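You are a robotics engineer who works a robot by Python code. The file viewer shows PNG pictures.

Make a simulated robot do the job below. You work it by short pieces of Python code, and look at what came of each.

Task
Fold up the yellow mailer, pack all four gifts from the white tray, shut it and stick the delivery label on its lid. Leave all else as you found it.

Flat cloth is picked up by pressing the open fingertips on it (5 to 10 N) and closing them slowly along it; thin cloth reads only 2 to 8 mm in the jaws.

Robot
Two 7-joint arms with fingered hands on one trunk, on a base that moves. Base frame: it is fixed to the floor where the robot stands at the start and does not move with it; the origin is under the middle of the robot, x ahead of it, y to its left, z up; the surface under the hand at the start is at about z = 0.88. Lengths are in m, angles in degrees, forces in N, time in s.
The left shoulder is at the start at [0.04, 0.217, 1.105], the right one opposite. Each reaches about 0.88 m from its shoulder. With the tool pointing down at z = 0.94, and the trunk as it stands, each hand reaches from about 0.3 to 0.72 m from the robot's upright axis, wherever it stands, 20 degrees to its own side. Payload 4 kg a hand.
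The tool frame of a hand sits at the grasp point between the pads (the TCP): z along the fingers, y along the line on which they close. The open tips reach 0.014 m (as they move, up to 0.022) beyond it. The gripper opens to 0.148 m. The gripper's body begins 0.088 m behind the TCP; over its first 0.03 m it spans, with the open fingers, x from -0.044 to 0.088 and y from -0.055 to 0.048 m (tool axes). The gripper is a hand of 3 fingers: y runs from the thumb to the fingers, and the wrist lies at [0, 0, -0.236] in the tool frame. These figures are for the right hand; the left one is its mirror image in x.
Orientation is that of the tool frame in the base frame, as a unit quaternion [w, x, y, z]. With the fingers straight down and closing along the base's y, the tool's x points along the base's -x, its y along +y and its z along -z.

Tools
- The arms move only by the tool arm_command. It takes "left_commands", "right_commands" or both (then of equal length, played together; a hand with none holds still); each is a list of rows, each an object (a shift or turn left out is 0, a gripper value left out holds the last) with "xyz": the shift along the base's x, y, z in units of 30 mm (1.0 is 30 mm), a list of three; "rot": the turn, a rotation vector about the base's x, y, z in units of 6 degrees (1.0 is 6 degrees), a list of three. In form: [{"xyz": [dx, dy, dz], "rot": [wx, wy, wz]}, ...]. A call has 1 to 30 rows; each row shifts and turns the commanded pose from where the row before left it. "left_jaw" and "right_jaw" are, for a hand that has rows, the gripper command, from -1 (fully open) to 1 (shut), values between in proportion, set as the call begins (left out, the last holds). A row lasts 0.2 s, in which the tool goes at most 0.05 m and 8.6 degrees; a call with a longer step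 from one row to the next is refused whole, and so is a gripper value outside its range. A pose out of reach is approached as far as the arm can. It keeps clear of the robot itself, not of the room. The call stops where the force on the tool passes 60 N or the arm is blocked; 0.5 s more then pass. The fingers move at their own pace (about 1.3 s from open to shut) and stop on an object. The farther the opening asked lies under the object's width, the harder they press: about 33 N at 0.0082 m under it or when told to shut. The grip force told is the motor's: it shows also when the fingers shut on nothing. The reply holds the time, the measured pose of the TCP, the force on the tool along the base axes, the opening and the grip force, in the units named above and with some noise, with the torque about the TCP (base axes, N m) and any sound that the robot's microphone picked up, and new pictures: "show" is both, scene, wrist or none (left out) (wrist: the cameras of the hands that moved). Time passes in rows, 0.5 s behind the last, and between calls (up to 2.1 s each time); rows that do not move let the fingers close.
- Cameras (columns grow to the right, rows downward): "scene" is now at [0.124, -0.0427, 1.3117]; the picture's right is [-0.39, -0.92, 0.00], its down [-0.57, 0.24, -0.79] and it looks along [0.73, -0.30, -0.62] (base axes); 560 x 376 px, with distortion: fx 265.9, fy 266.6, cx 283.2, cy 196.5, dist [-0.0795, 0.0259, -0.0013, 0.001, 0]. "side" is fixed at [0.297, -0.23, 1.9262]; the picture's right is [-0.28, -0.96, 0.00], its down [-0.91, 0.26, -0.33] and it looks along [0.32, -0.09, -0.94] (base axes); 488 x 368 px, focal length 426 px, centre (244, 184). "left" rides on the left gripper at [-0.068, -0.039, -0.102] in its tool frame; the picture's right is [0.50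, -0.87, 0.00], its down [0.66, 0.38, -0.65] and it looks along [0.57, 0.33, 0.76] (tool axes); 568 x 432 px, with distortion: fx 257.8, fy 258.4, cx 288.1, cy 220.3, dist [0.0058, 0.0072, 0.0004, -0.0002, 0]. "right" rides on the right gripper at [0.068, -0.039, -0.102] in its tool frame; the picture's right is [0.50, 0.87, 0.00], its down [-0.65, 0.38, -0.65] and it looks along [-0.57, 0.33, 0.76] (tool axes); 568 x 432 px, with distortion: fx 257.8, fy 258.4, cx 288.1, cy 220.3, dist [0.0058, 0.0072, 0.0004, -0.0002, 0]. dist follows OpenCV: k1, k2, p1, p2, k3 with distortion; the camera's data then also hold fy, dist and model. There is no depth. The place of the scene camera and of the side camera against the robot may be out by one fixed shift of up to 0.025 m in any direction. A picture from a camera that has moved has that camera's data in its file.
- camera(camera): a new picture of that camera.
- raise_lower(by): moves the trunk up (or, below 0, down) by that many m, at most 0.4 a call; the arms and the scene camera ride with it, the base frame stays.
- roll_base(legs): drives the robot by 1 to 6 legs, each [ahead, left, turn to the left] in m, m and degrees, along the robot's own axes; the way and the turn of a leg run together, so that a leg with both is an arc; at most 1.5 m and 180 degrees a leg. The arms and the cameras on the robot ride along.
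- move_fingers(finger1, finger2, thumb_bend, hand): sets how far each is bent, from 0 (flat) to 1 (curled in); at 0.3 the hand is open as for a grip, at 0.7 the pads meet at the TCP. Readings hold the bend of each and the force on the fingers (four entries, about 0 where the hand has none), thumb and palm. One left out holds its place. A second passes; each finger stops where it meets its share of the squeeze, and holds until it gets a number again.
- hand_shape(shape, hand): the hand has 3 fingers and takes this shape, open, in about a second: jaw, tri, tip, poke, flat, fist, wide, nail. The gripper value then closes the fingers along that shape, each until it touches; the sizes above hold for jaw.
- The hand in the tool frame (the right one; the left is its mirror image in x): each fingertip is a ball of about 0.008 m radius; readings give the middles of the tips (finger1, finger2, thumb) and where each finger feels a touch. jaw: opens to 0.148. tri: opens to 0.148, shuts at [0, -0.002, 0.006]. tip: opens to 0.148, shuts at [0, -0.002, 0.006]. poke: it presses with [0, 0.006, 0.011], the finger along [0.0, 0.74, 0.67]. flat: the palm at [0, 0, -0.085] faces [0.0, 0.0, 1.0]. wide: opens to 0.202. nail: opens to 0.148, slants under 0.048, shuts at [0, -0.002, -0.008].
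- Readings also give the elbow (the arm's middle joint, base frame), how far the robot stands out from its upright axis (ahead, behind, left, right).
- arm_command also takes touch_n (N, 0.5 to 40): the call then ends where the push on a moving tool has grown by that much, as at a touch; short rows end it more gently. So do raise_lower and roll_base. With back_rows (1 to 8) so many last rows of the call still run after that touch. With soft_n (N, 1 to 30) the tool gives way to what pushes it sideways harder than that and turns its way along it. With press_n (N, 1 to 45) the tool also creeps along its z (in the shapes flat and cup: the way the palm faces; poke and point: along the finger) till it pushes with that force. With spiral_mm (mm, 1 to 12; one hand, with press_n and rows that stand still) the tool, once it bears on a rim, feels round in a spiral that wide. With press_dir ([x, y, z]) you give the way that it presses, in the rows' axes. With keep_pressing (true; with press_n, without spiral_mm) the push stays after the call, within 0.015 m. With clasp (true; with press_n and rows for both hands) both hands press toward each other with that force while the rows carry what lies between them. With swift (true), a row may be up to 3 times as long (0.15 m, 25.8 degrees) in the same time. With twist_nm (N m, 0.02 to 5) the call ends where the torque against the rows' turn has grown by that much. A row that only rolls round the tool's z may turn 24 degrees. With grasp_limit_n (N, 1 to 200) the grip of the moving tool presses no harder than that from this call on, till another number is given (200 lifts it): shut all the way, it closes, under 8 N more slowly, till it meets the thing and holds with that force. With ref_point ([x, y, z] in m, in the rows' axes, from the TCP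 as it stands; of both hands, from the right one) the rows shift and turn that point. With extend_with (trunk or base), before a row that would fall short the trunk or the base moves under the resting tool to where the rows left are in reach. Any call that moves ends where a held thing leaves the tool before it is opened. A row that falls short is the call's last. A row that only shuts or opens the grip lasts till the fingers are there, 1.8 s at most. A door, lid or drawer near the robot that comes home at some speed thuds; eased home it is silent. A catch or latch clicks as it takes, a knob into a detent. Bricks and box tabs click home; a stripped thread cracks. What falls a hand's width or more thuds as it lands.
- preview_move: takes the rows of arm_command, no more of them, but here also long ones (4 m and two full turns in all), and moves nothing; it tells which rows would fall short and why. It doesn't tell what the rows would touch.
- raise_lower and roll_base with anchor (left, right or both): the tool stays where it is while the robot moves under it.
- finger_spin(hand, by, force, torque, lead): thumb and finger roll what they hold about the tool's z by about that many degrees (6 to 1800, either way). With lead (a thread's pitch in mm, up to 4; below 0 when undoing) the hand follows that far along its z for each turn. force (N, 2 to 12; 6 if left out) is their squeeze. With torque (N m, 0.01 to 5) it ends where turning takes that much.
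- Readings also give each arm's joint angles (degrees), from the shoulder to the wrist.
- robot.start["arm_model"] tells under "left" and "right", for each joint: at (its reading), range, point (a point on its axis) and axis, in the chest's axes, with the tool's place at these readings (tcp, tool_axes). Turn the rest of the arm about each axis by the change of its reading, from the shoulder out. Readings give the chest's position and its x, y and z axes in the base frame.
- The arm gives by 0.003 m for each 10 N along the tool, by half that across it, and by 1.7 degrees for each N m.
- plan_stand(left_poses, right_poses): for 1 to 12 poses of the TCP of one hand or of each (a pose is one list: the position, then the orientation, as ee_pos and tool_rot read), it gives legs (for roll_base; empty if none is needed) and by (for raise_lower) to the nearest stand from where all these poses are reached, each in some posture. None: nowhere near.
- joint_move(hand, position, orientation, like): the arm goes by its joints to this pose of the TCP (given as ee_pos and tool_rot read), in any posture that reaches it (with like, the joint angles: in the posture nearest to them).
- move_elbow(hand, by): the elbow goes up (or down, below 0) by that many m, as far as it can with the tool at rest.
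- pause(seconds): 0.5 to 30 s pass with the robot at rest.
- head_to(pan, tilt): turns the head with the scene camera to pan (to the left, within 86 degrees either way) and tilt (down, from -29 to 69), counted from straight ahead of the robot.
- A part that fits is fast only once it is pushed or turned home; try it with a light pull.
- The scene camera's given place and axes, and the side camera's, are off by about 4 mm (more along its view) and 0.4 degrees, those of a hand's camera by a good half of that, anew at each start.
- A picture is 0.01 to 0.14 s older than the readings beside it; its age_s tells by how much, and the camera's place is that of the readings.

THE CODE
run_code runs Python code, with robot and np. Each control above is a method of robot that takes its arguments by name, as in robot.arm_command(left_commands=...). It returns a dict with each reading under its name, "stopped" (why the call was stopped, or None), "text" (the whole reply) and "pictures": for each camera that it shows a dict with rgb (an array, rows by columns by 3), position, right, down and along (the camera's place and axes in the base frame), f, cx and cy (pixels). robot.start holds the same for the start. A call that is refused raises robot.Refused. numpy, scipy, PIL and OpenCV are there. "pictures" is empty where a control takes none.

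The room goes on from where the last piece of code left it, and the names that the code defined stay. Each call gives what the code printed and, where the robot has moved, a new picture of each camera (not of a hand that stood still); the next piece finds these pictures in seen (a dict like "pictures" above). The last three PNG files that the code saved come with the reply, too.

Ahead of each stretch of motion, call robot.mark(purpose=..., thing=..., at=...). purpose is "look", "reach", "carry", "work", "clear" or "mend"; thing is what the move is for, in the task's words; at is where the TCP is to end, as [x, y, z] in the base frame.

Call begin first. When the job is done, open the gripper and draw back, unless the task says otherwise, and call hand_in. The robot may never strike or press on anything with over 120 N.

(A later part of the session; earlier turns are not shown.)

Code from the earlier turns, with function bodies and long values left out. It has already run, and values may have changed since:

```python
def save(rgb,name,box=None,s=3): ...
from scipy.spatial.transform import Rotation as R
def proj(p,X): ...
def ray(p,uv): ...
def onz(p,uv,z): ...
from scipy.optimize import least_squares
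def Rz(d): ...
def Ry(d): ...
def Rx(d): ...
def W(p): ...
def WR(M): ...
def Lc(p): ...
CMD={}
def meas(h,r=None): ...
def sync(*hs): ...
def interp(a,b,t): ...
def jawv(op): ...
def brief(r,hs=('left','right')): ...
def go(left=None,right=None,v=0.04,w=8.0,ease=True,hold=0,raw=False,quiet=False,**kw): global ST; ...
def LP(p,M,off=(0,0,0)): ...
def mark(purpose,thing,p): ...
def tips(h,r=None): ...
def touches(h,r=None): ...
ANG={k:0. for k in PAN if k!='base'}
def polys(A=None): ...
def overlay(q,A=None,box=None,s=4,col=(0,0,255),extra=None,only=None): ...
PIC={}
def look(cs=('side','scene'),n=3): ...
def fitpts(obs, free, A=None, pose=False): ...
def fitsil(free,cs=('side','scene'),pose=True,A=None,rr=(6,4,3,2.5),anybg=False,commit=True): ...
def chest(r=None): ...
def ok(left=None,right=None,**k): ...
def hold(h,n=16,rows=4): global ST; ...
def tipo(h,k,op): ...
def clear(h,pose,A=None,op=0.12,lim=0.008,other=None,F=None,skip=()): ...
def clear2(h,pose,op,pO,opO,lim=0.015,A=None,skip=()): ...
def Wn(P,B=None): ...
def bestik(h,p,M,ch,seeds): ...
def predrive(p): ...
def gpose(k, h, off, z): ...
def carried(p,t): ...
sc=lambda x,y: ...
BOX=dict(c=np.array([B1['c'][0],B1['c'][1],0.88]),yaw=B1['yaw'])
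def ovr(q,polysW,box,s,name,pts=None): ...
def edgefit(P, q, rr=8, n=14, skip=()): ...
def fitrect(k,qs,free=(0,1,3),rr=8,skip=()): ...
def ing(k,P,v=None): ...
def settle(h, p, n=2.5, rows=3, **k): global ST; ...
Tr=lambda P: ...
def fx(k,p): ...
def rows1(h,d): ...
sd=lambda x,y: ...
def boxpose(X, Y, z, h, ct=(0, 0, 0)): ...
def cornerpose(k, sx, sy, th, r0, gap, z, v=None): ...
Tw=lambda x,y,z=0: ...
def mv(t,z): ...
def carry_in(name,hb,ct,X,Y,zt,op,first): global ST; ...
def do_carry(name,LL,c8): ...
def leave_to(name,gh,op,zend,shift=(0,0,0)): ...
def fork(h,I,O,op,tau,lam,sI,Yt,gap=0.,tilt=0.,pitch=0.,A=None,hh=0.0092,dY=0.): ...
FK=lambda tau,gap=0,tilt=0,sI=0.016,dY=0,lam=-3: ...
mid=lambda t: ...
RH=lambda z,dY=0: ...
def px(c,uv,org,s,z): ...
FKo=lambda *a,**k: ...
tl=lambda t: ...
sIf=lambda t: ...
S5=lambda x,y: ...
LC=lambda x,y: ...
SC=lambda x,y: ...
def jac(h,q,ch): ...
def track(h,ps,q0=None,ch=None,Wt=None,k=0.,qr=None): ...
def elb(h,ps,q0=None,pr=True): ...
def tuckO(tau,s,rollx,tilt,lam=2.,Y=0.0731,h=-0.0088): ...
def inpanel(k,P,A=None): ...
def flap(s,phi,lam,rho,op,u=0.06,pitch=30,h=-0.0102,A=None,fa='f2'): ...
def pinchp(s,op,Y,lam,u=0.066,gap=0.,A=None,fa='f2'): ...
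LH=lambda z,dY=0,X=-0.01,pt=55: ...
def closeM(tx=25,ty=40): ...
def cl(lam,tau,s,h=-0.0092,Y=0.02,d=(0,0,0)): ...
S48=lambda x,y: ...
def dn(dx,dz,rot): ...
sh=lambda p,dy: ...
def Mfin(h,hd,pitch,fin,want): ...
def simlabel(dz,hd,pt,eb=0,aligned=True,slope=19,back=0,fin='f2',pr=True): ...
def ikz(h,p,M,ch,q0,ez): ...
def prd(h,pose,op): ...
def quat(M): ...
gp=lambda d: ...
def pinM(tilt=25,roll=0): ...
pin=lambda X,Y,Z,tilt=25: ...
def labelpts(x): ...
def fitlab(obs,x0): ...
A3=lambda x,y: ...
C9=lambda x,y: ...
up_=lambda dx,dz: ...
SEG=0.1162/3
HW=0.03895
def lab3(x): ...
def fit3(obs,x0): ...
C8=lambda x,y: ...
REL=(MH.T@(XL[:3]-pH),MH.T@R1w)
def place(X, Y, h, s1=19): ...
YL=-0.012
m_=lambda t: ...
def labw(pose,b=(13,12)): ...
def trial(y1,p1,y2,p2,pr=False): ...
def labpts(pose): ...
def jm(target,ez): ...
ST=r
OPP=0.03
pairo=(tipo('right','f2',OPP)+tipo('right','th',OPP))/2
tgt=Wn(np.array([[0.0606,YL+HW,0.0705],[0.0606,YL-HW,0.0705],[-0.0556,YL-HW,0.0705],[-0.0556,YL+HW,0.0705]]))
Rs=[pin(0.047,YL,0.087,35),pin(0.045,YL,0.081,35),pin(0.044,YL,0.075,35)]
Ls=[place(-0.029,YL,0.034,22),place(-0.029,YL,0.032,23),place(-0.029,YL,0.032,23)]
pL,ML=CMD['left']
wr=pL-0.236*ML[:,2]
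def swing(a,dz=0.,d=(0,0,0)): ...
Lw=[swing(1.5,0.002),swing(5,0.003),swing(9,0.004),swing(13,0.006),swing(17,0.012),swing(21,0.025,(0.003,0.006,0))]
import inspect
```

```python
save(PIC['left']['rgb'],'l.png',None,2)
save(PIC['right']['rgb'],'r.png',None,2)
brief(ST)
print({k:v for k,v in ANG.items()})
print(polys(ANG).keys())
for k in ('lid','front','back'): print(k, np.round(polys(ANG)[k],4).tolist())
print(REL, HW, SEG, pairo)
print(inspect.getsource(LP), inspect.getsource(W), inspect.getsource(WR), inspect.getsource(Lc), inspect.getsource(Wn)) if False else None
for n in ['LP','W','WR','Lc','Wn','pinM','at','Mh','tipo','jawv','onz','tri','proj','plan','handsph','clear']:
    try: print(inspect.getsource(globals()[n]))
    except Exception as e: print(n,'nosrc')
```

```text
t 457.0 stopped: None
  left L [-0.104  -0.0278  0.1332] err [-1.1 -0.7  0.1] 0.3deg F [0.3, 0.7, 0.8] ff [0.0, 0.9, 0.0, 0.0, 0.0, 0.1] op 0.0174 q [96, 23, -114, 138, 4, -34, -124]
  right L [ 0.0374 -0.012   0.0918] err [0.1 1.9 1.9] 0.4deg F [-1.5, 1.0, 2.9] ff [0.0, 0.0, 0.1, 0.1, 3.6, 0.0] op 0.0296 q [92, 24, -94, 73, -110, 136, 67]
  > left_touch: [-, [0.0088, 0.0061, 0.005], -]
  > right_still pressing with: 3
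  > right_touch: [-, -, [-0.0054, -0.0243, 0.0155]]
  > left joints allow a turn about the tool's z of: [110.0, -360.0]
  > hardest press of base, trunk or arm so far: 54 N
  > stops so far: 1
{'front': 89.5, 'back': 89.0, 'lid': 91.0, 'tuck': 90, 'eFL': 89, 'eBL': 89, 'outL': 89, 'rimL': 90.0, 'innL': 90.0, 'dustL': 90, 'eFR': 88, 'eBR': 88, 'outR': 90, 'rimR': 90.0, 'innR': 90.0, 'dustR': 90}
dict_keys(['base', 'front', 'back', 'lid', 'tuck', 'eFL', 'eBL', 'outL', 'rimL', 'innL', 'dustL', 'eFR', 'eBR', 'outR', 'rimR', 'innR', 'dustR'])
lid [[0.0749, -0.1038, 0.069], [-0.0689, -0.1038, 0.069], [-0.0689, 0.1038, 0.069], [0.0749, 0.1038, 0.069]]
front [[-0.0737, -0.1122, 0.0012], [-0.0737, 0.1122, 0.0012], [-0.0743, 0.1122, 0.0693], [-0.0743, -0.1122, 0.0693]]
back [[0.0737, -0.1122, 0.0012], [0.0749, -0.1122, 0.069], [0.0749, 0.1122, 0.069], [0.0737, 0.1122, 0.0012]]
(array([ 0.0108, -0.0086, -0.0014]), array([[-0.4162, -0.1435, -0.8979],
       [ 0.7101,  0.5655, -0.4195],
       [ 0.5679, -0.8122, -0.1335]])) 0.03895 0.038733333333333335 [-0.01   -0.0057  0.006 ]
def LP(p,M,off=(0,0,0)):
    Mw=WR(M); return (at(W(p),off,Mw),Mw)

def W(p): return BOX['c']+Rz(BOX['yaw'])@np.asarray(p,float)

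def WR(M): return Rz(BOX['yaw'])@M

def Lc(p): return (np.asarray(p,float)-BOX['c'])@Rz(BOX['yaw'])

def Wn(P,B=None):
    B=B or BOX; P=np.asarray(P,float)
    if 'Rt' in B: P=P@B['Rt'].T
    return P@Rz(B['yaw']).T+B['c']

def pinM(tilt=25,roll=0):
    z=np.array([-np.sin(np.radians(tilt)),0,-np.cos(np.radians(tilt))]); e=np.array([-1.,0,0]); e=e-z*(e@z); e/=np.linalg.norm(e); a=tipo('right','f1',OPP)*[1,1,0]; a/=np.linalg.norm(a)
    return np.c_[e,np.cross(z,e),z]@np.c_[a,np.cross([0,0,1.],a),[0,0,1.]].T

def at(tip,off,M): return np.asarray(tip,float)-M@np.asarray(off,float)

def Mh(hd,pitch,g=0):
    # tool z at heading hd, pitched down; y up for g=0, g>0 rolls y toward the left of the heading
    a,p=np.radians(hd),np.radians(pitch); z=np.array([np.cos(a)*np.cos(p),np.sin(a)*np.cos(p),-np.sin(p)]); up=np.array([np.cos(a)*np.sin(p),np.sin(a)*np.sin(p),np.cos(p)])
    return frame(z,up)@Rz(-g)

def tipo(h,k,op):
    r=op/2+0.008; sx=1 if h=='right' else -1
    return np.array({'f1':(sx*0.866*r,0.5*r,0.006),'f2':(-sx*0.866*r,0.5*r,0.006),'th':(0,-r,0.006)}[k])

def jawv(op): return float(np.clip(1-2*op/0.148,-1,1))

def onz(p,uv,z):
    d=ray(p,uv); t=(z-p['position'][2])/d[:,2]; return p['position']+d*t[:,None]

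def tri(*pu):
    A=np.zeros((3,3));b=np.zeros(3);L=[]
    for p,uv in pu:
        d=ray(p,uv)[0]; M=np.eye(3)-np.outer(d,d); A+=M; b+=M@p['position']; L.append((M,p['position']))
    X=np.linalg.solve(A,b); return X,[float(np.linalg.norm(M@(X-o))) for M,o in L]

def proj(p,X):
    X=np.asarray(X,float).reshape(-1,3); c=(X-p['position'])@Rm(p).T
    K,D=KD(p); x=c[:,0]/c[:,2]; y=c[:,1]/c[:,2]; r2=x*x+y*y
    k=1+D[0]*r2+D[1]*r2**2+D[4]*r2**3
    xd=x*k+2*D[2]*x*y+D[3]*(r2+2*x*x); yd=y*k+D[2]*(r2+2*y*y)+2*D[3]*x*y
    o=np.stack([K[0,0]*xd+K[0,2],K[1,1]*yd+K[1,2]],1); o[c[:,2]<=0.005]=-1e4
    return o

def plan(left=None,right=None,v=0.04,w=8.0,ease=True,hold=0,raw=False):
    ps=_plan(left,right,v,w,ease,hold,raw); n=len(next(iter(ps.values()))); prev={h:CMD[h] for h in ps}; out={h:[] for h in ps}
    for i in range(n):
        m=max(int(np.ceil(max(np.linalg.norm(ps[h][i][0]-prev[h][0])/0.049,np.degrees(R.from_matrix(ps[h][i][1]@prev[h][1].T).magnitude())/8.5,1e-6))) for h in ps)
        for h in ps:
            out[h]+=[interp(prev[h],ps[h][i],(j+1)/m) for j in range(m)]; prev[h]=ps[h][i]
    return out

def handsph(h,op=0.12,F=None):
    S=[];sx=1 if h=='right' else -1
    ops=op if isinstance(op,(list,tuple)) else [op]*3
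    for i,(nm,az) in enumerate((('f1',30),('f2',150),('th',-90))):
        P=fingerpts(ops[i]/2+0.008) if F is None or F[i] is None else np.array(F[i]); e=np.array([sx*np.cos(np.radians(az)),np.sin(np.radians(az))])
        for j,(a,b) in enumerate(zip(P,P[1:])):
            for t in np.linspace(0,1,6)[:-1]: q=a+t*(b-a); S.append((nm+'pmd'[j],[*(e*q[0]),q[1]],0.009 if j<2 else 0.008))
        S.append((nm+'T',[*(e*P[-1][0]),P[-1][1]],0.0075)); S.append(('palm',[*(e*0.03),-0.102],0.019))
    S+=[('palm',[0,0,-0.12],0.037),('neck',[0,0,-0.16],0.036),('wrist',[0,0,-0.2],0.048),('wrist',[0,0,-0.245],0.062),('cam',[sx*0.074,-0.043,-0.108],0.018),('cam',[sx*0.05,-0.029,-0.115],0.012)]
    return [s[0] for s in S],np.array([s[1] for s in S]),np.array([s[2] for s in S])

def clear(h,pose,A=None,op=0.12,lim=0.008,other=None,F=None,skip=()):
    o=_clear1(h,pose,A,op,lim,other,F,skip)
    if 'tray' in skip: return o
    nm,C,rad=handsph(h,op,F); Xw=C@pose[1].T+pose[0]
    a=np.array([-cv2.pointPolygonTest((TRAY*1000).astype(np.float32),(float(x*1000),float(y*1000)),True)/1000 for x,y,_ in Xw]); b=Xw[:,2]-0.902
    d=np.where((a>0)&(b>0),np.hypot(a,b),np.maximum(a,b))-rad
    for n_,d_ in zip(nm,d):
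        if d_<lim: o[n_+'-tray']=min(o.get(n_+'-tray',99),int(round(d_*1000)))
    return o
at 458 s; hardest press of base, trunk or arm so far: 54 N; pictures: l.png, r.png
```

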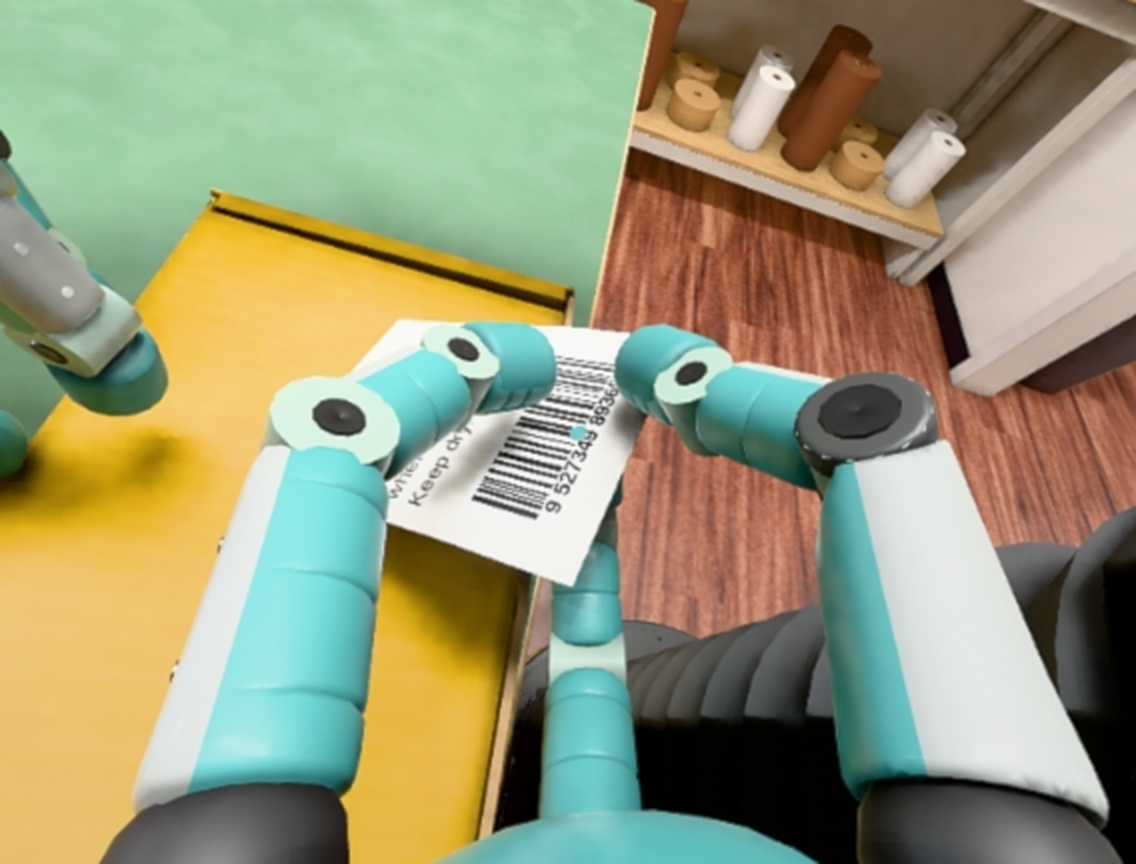

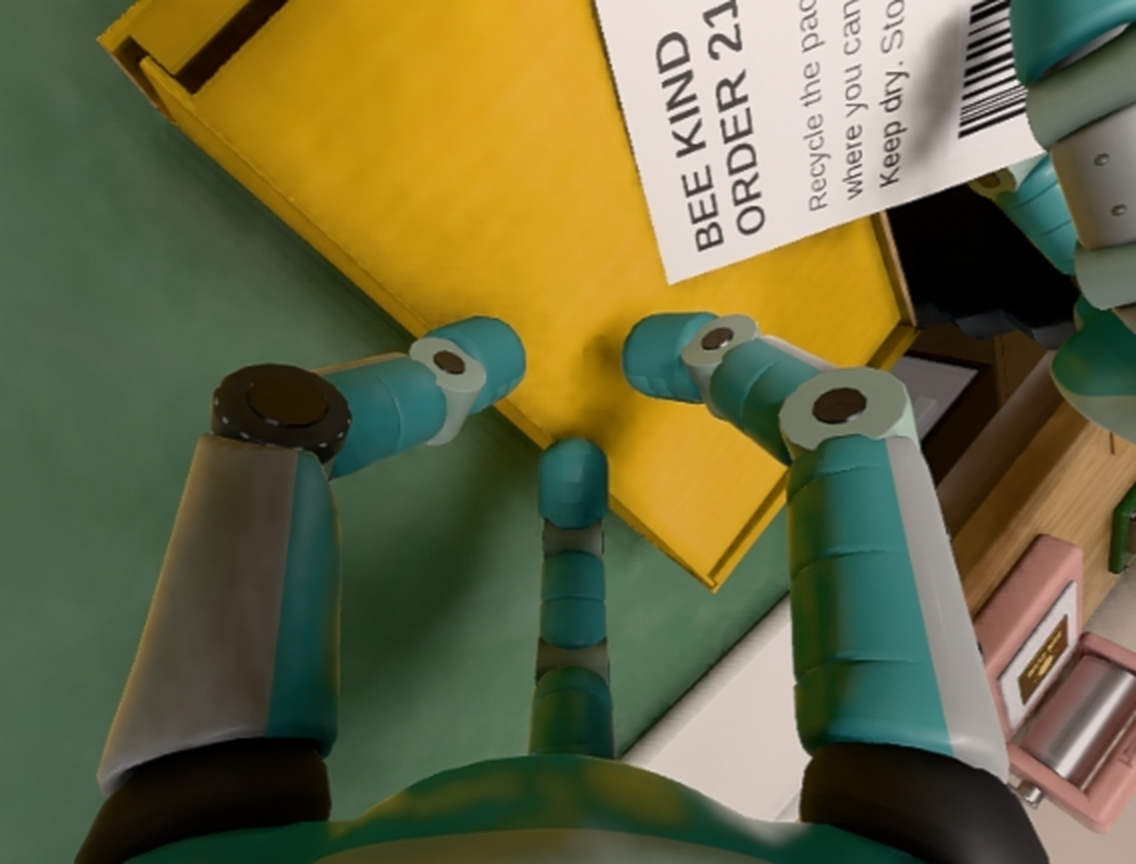

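```python
BOX0=dict(BOX); 
sS=lambda u,v:np.array([130+u/5-0.5,150+v/5-0.5]); h2=lambda u,v:np.array([u/2-0.5,v/2-0.5])
for k in ('outL','outR','rimL','rimR'): print(k,np.round(polys(ANG)[k],4).tolist())
PL=polys(ANG)
for n,(c,uv) in dict(bl=('side',sS(318,406)),br=('side',sS(803,279)),fr=('side',sS(906,580)),Lbr=('left',h2(211,189)),Lfr=('left',h2(573,287)),Rbr=('right',h2(96,40)),Rbl=('right',h2(716,594)),Rfl=('right',h2(918,330))).items():
    print(n,onz(PIC[c],uv,0.88+0.0705).round(4))
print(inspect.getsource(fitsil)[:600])
```

```text
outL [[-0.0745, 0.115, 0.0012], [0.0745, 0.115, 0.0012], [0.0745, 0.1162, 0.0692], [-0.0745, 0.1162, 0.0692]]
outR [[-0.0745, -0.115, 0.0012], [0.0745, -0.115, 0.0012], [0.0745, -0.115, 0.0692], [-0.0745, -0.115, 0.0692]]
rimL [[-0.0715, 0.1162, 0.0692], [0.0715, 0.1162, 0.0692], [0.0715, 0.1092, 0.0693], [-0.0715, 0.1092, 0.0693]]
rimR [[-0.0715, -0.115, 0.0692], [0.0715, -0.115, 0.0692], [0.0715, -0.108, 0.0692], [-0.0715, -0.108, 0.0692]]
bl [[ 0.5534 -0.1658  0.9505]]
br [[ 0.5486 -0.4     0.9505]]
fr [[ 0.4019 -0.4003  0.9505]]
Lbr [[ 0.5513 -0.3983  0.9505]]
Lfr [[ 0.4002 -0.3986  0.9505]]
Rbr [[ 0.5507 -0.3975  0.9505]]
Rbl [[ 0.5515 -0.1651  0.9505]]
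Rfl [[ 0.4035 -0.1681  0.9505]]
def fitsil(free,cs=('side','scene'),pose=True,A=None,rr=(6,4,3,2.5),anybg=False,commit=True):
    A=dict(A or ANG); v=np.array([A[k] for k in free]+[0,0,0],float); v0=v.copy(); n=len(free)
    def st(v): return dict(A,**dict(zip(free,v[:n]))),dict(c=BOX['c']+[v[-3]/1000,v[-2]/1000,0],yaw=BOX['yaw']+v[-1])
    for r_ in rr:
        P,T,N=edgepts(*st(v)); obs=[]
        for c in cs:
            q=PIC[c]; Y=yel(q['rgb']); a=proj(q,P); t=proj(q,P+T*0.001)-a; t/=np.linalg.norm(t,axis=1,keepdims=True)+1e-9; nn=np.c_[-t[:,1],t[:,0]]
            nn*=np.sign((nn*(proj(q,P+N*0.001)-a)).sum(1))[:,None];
at 458 s; hardest press of base, trunk or arm so far: 54 N; pictures: none, as the robot has not moved
```

```python
BOX.update(c=np.array([0.4768,-0.2828,0.88]),yaw=-0.6)
overlay(PIC['side'],ANG,(180,190,330,300),7,only=('lid','outL','outR','rimL','rimR','front')).save('o1.png')
obs=[('side',3,0,sS(605,460)),('side',3,1,sS(770,466)),('side',0,0,sS(594,664)),('side',0,1,sS(779,666)),('right',3,0,h2(669,283)),('left',0,0,h2(573,585))]
pL=meas('left'); Rr=pL[1]@REL[1]; p=pL[0]+pL[1]@REL[0]; e=R.from_matrix(Rr).as_euler('ZYX',degrees=True); print('rigid',p.round(4),e.round(1))
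xl=fit3(obs,np.r_[p,e,13,12]); Lb=lab3(xl); print(Lc(Lb.reshape(-1,3)).round(4))
pol=[np.array([Lb[i,0],Lb[i,1],Lb[i+1,1],Lb[i+1,0]]) for i in range(3)]
ovr(PIC['left'],pol,None,2,'o2.png'); ovr(PIC['right'],pol,None,2,'o3.png')
print('tips L',Lc(tips('left')).round(4),'tips R',Lc(tips('right')).round(4))
Rl=Rz(xl[3])@Ry(xl[4])@Rx(xl[5]); print('tips in label frame',((tips('left')-xl[:3])@Rl).round(4))
```

```text
rigid [ 0.3857 -0.2901  1.0122] [-28.8  22.7  -0.1]
[  0.3866  -0.2878   1.0147 -20.0048  31.8527  -6.6047   0.0016  -0.002 ] res [-0.4, 1.0, 0.7, -0.7, -0.8, 1.3, -0.2, 0.7, 0.1, 0.1, -0.4, -0.4]
[[-0.0796  0.0313  0.1309]
 [-0.1008 -0.0432  0.1385]
 [-0.0485  0.0204  0.1105]
 [-0.0698 -0.0542  0.1181]
 [-0.0175  0.0095  0.09  ]
 [-0.0388 -0.0651  0.0976]
 [ 0.0135 -0.0015  0.0696]
 [-0.0077 -0.076   0.0772]]
tips L [[-0.0607 -0.016   0.1348]
 [-0.0828 -0.0097  0.1147]
 [-0.0895 -0.0194  0.1422]] tips R [[ 0.0432 -0.0092  0.0999]
 [ 0.073   0.008   0.0804]
 [ 0.0685 -0.0307  0.0807]]
tips in label frame [[ 0.0264 -0.0016  0.0165]
 [ 0.0175  0.0004 -0.0126]
 [ 0.0004 -0.0134  0.0076]]
at 458 s; hardest press of base, trunk or arm so far: 54 N; pictures: o1.png, o2.png, o3.png
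```

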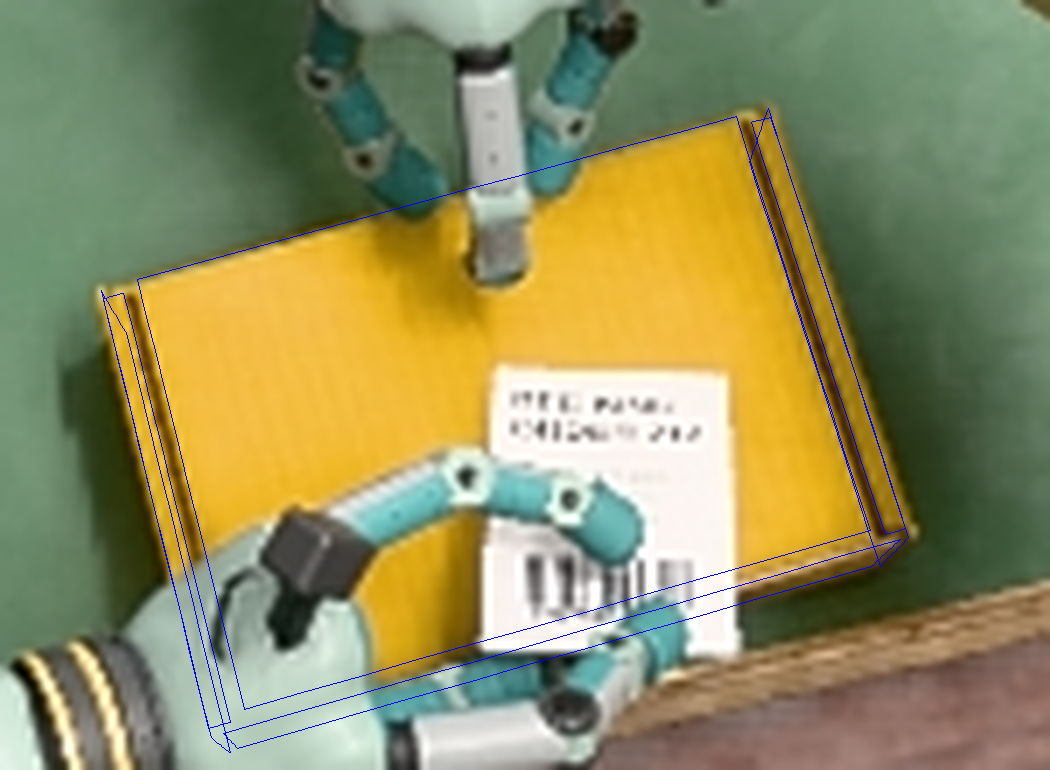

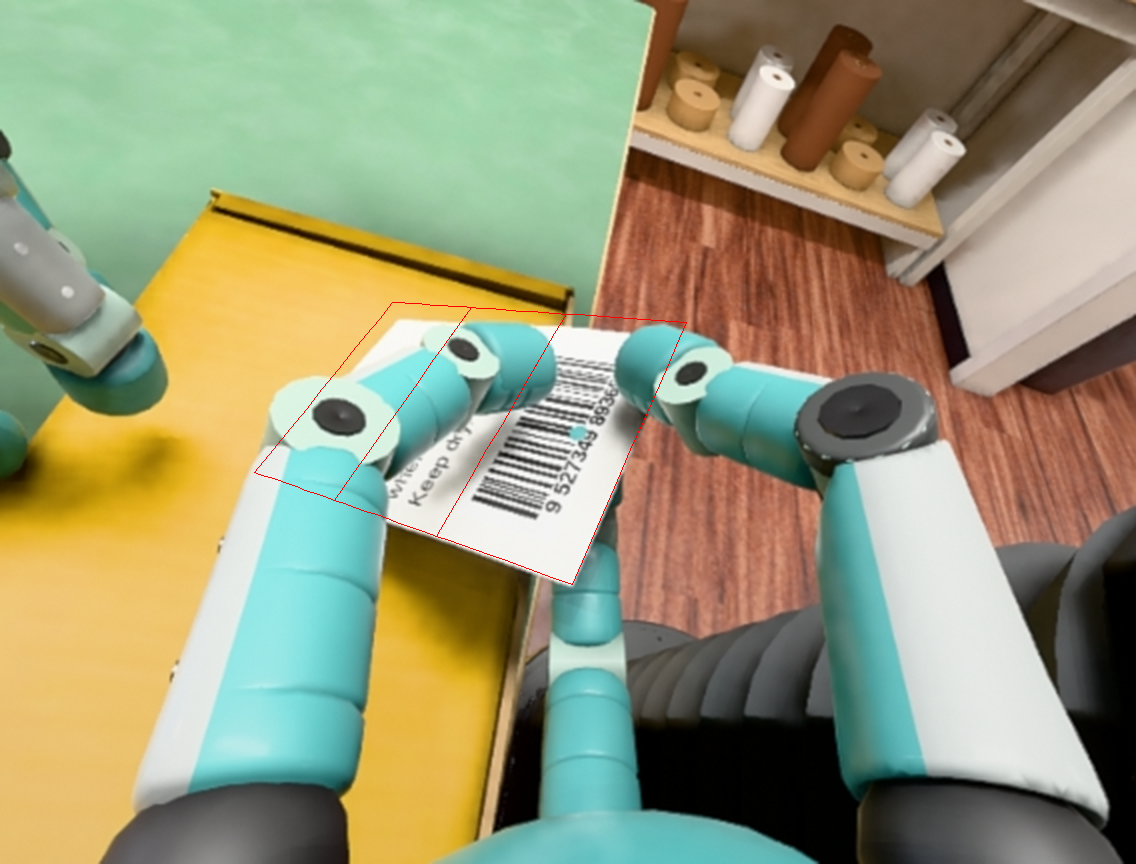

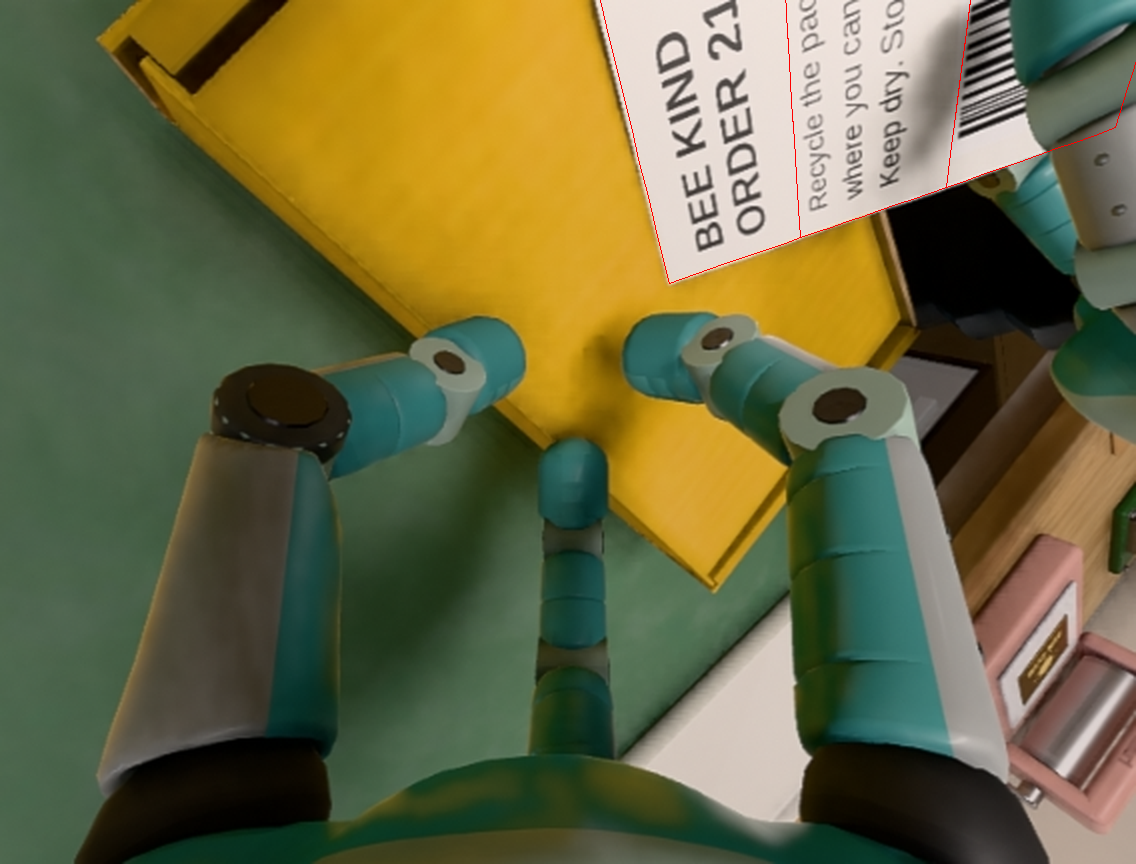

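```python
obs=obs+[('left',3,1,h2(398,320))]
def fitl(obs,lines,x0,extra=None):
    def f(x):
        L=lab3(x); o=[(proj(PIC[c],L[i,j][None])[0]-uv)*(1 if c in('side','scene') else 0.7) for c,i,j,uv in obs]
        for c,(i,j),(i2,j2),uv in lines:
            a,b=proj(PIC[c],np.array([L[i,j],L[i2,j2]])); t=(b-a)/np.linalg.norm(b-a); o.append([0.7*((uv-a)@[-t[1],t[0]])])
        if extra: o.append(extra(x))
        return np.concatenate(o)
    s=least_squares(f,x0,x_scale=[.001]*3+[1]*5,diff_step=None,jac='3-point'); print(s.x.round(4),'res',s.fun.round(1).tolist()); return s.x
lines=[('left',(0,1),(1,1),h2(630,333)),('left',(1,1),(2,1),h2(560,327)),('left',(1,0),(2,0),h2(390,524)),('left',(0,0),(1,0),h2(480,554)),('left',(0,0),(0,1),h2(640,432)),('left',(3,0),(3,1),h2(352,375)),('right',(3,0),(3,1),h2(595,2)),('right',(2,0),(3,0),h2(780,245)),('right',(1,0),(2,0),h2(885,210)),('right',(0,0),(1,0),h2(1035,157))]
xl=fitl(obs,lines,np.r_[xl[:6],2,2]); Lb=lab3(xl); print(Lc(Lb.reshape(-1,3)).round(4))
Rl=Rz(xl[3])@Ry(xl[4])@Rx(xl[5]); print('tips in label frame',((tips('left')-xl[:3])@Rl).round(4))
d=ray(PIC['left'],h2(580,433))[0]; o=PIC['left']['position']; c=tips('left')[1]; t=(c-o)@d; print('dot ray miss',np.linalg.norm(o+t*d-c), 'hit on label plane',((o+d*((xl[:3]-o)@Rl[:,2])/(d@Rl[:,2])-xl[:3])@Rl).round(4))
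pol=[np.array([Lb[i,0],Lb[i,1],Lb[i+1,1],Lb[i+1,0]]) for i in range(3)]
ovr(PIC['left'],pol,(150,130,370,320),5,'o2.png',pts=tips('left'))
save(PIC['right']['rgb'],'r.png',(280,0,568,190),4)
save(PIC['scene']['rgb'],'sc.png',(330,260,440,360),9)
```

```text
[  0.386   -0.2878   1.0125 -19.2833  33.2609  -2.9098   0.3657  -0.869 ] res [-1.0, 1.7, 0.0, 1.1, -0.8, 1.2, -0.2, 1.6, -0.2, 0.6, -0.6, -0.4, 0.3, -0.4, -0.6, 0.2, 0.0, -0.1, -0.1, 0.6, 0.2, 0.2, -0.3, -0.2]
[[-0.0793  0.0313  0.1309]
 [-0.1022 -0.0431  0.1342]
 [-0.0486  0.0209  0.1096]
 [-0.0715 -0.0535  0.1129]
 [-0.0181  0.0106  0.0882]
 [-0.041  -0.0638  0.0915]
 [ 0.0128  0.0001  0.0672]
 [-0.0101 -0.0742  0.0705]]
tips in label frame [[ 0.0253 -0.0009  0.0193]
 [ 0.0171 -0.0005 -0.0101]
 [-0.0007 -0.0129  0.0105]]
dot ray miss 0.005772074969780114 hit on label plane [0.0158 0.0006 0.    ]
at 458 s; hardest press of base, trunk or arm so far: 54 N; pictures: o2.png, r.png, sc.png
```

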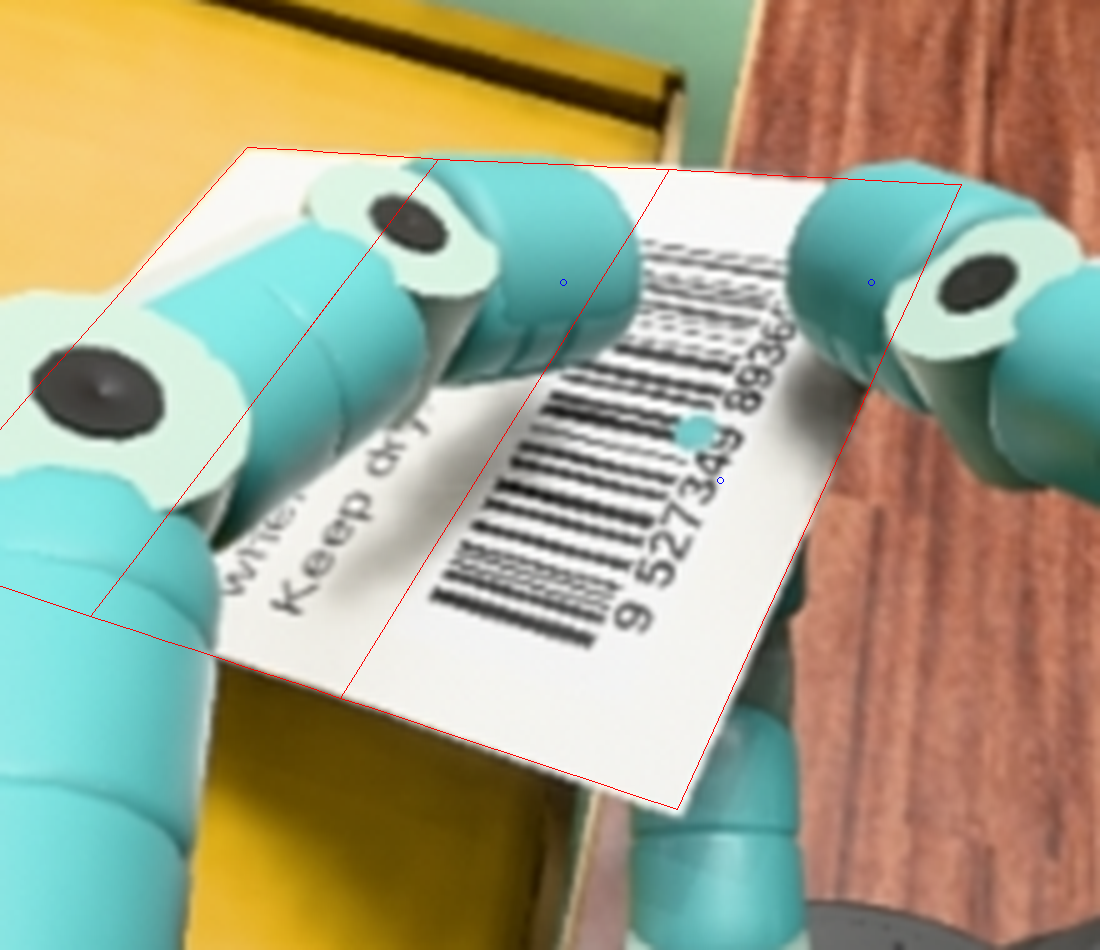

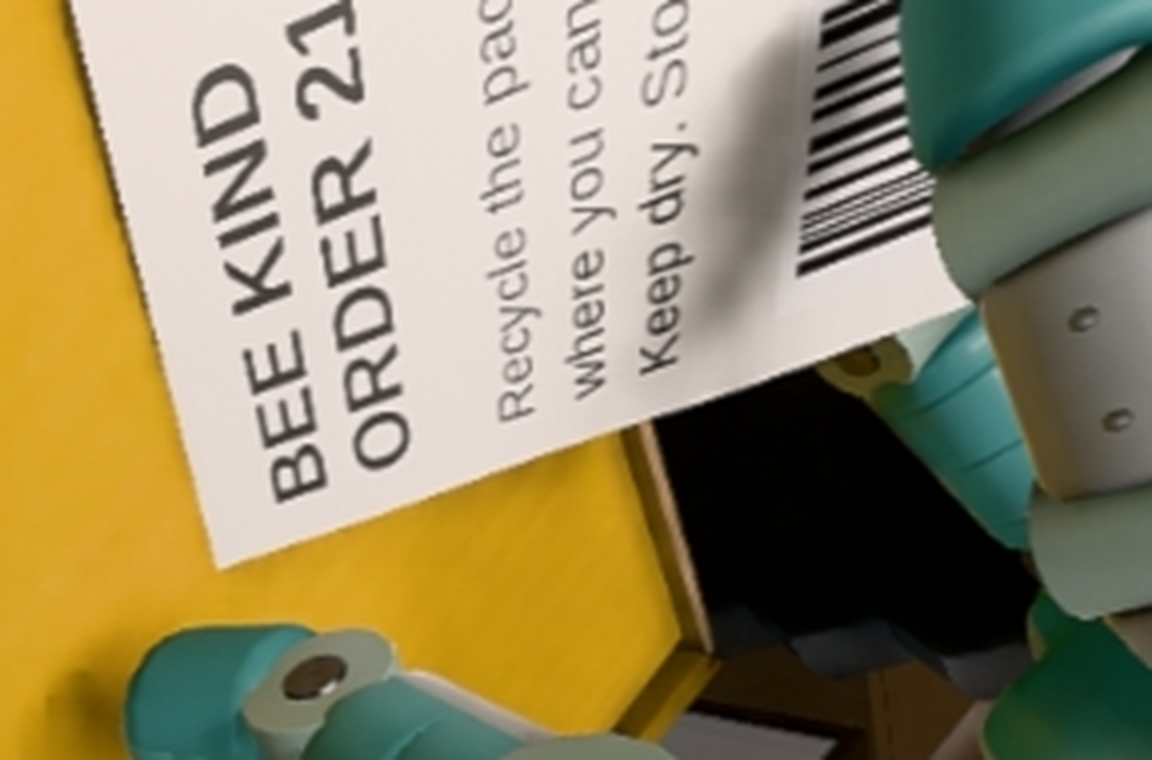

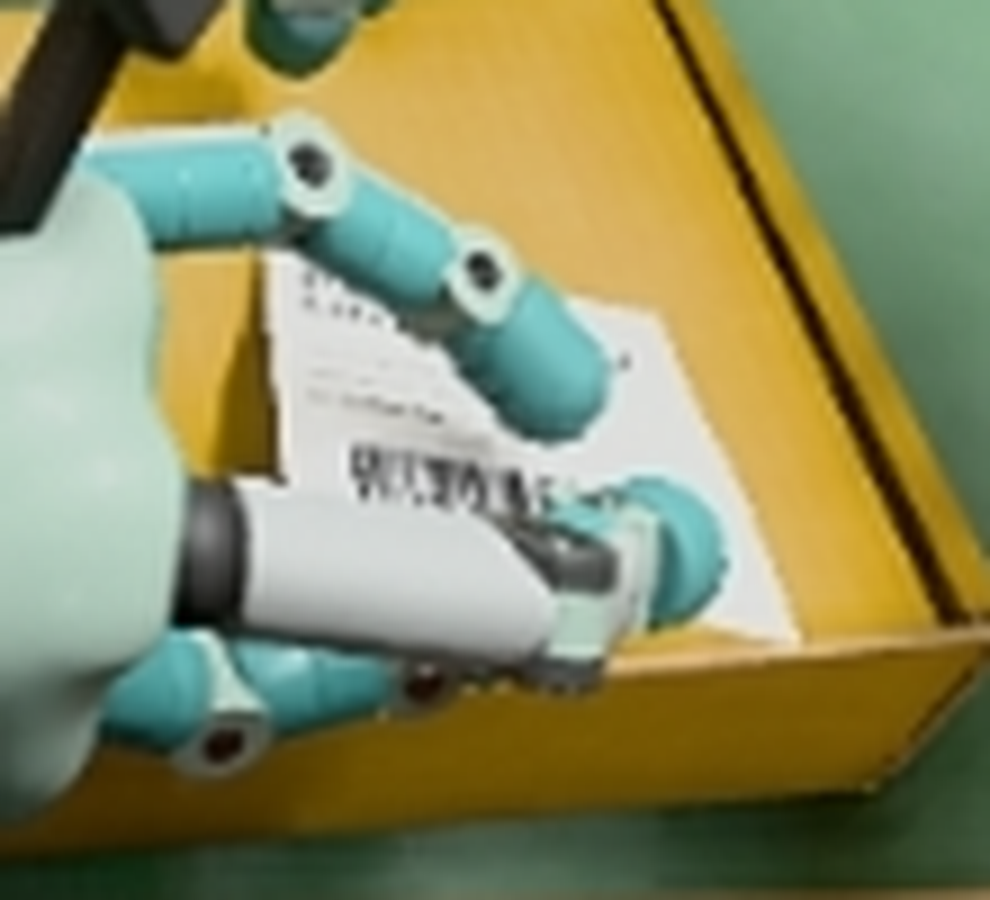

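```python
sync(); print(touches('right'),touches('left'))
YL=-0.008
cur=CMD['left']; up=(cur[0]+[0.008,0,0.032],cur[1])
for X,h_,s1 in [(-0.036,0.07,21),(-0.036,0.036,21),(-0.06,0.048,21)]:
    p=place(X,YL,h_,s1); print(X,h_,Lc(p[0]).round(3)); elb('left',[interp(cur,up,t) for t in np.linspace(0,1,4)]+[interp(up,p,t) for t in np.linspace(0,1,12)]); print(clear('left',p,None,0.018,0.02))
print(chest()[0] if isinstance(chest(),tuple) else chest())
print([k for k in ST.keys()])
```

```text
[(2, [0.0676, -0.0301, 0.0693], [-0.0051, -0.0025, 0.0099])] [(1, [-0.0791, -0.0109, 0.1216], [-0.0074, -0.0023, -0.0011])]
-0.036 0.07 [-0.036 -0.003  0.147]
left elbow min z 1.169 end [0.507 0.113 1.169] wrist min z 1.094 q end [92, 13, -109, 146, 28, -88, -104] limit margin -1 j 4 min|q6| 30
{}
-0.036 0.036 [-0.036 -0.003  0.113]
left elbow min z 1.124 end [0.503 0.119 1.124] wrist min z 1.070 q end [85, 14, -111, 144, 22, -87, -107] limit margin 0 j 4 min|q6| 30
{'f2p-front': 11, 'f2m-front': 7, 'f2p-lid': 12, 'f2m-lid': 7, 'f2d-lid': 13, 'f2T-lid': 18, 'f2p-tuck': 12, 'f2m-tuck': 7, 'f2d-tuck': 18}
-0.06 0.048 [-0.06  -0.003  0.125]
left elbow min z 1.124 end [0.505 0.098 1.124] wrist min z 1.082 q end [85, 11, -110, 148, 27, -97, -104] limit margin -4 j 4 min|q6| 30
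{}
[ 0.094  -0.1387  1.1668]
['stopped', 'text', 'clock', 'left_ee_pos', 'left_tool_rot', 'left_ft_force', 'left_wrist_torque', 'left_opening', 'left_grasp_force', 'left_shape', 'left_bend', 'left_finger forces', 'left_fingertips', 'left_touch', 'left_joint angles', 'left_elbow', 'right_ee_pos', 'right_tool_rot', 'right_ft_force', 'right_still pressing with', 'right_wrist_torque', 'right_opening', 'right_grasp_force', 'right_shape', 'right_bend', 'right_finger forces', 'right_fingertips', 'right_touch', 'right_joint angles', 'right_elbow', "left joints allow a turn about the tool's z of", 'trunk travel left (down, up)', 'robot x, y, heading', 'stands out', 'chest position', 'chest axes', 'head pan, tilt', 'hardest press of base, trunk or arm so far', 'stops so far', 'pictures']
at 458 s; hardest press of base, trunk or arm so far: 54 N; pictures: none, as the robot has not moved
```

```python
mark('mend','yellow mailer',meas('right')[0])
hold('right',12,3)
sync('left'); cur=CMD['left']; up=(cur[0]+[0.008,0,0.030],cur[1])
mark('mend','delivery label',up[0])
r=go(left=[cur,cur]+[interp(cur,up,t) for t in np.linspace(0,1,7)[1:]],raw=True,left_jaw=1,grasp_limit_n=8,touch_n=7)
print(touches('left'),touches('right'))
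```

```text
t 458.8 stopped: None
  right L [ 0.0661 -0.0124  0.0916] err [0. 0. 0.] 0.0deg F [-0.5, -0.8, 11.6] ff [0.1, 0.0, 0.1, 0.1, 11.2, 0.0] op 0.0292 q [92, 24, -94, 73, -110, 136, 67]
  > left_mean force: [-0.15, -0.19, 0.21]
  > left_touch: [-, [0.0086, 0.0066, 0.0049], -]
  > right_mean force: [-0.8, -0.21, 8.79]
  > right_still pressing with: 12
  > right_touch: [-, -, [-0.0045, -0.0234, 0.0144]]
  > right joints allow a turn about the tool's z of: [120.0, -240.0]
  > hardest press of base, trunk or arm so far: 54 N
  > stops so far: 1
t 461.5 stopped: None
  left L [-0.0702 -0.0073  0.1642] err [-1.1  2.6  1.1] 0.2deg F [-0.4, 0.4, 0.3] ff [0.0, 3.0, 0.0, 0.1, 0.0, 0.0] op 0.0021 q [101, 24, -113, 138, 6, -31, -123]
  right L [ 0.0656 -0.0116  0.0926] err [-0.5  0.8  5.6] 0.0deg F [-0.2, 0.4, 12.1] ff [0.0, 0.1, 0.0, 0.0, 12.2, 0.1] op 0.0299 q [92, 23, -94, 73, -110, 136, 67]
  > left_touch: [-, [0.0029, 0.0025, 0.0045], -]
  > right_still pressing with: 12
  > right_touch: [-, -, [-0.0059, -0.0235, 0.0143]]
  > left joints allow a turn about the tool's z of: [120.0, -360.0]
  > hardest press of base, trunk or arm so far: 54 N
  > stops so far: 1
[(1, [-0.0704, -0.0103, 0.1591], [-0.0067, -0.0029, 0.0004])] [(2, [0.0691, -0.0294, 0.0711], [-0.0058, -0.0017, 0.0095])]
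at 461 s; hardest press of base, trunk or arm so far: 54 N; pictures: scene, left, side
```

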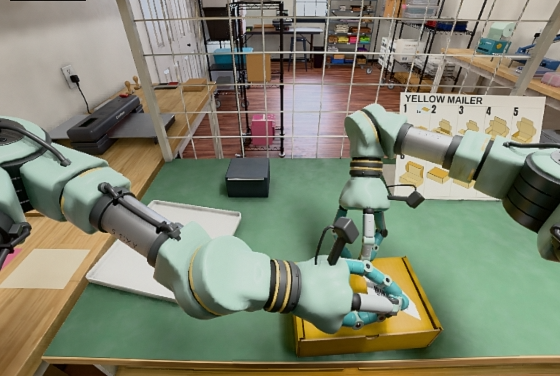

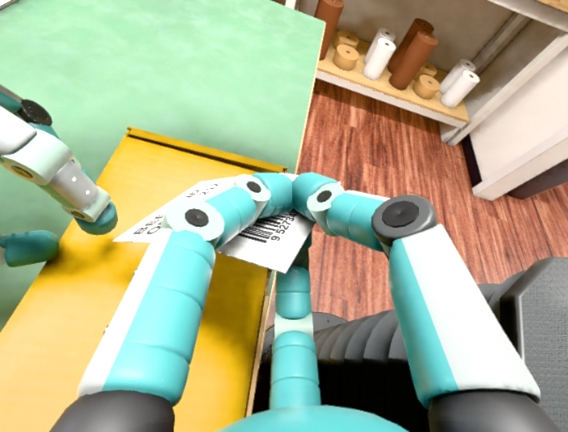

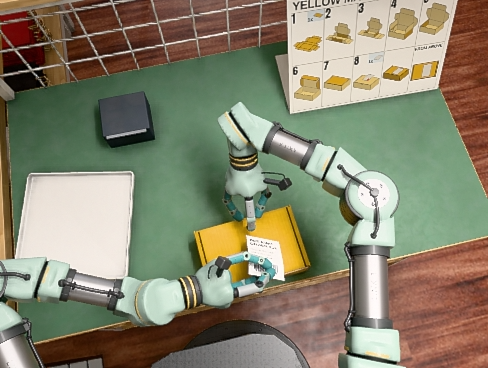

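```python
look(['side','scene','left','right'],3)
save(PIC['left']['rgb'],'l.png',(90,140,370,320),4)
save(PIC['right']['rgb'],'r.png',None,2)
save(PIC['side']['rgb'],'s.png',(190,190,330,310),8)
print(ST['text'])
```

```text
clock: 461.5
left_ee_pos: [0.4065, -0.2894, 1.0442]
left_tool_rot: [0.227, 0.306, 0.76, -0.527]
left_ft_force: [-0.4, 0.4, 0.3]
left_wrist_torque: [0.02, 0.01, 0.02]
left_opening: 0.0021
left_grasp_force: 6.1
left_shape: jaw
left_bend: [0.71, 0.7, 0.7]
left_finger forces: [0.0, 3.0, 0.0, 0.1, 0.0, 0.0]
left_fingertips: [[-0.0056, 0.0043, 0.0054], [0.0096, 0.0054, 0.0041], [-0.0001, -0.0067, 0.0049]]
left_touch: [-, [0.0029, 0.0025, 0.0045], -]
left_joint angles: [101.3, 23.5, -113.0, 138.2, 6.2, -31.0, -122.7]
left_elbow: [0.4899, 0.1748, 1.2243]
right_ee_pos: [0.5423, -0.2951, 0.9726]
right_tool_rot: [-0.28, -0.184, 0.937, 0.1]
right_ft_force: [-0.2, 0.4, 12.1]
right_still pressing with: 12
right_wrist_torque: [-0.24, 0.0, -0.06]
right_opening: 0.0299
right_grasp_force: 0.0
right_shape: jaw
right_bend: [0.62, 0.62, 0.62]
right_finger forces: [0.0, 0.1, 0.0, 0.0, 12.2, 0.1]
right_fingertips: [[0.0198, 0.0109, 0.0057], [-0.0197, 0.0119, 0.0064], [-0.0001, -0.0218, 0.0048]]
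right_touch: [-, -, [-0.0059, -0.0235, 0.0143]]
right_joint angles: [92.0, 23.4, -93.9, 73.0, -109.7, 136.2, 66.6]
right_elbow: [0.4581, -0.4934, 1.1805]
left joints allow a turn about the tool's z of: [120.0, -360.0]
trunk travel left (down, up): [-0.34, 0.166]
robot x, y, heading: [0.0896, -0.1396, -3.3]
stands out: [0.656, 0.276, 0.412, 0.405]
chest position: [0.0943, -0.1385, 1.168]
chest axes: [[0.9984, -0.0571, -0.0035], [0.0571, 0.9984, -0.0001], [0.0035, -0.0001, 1.0]]
head pan, tilt: [-0.1, 38.1]
hardest press of base, trunk or arm so far: 54 N
stops so far: 1
at 461 s; hardest press of base, trunk or arm so far: 54 N; pictures: l.png, r.png, s.png
```

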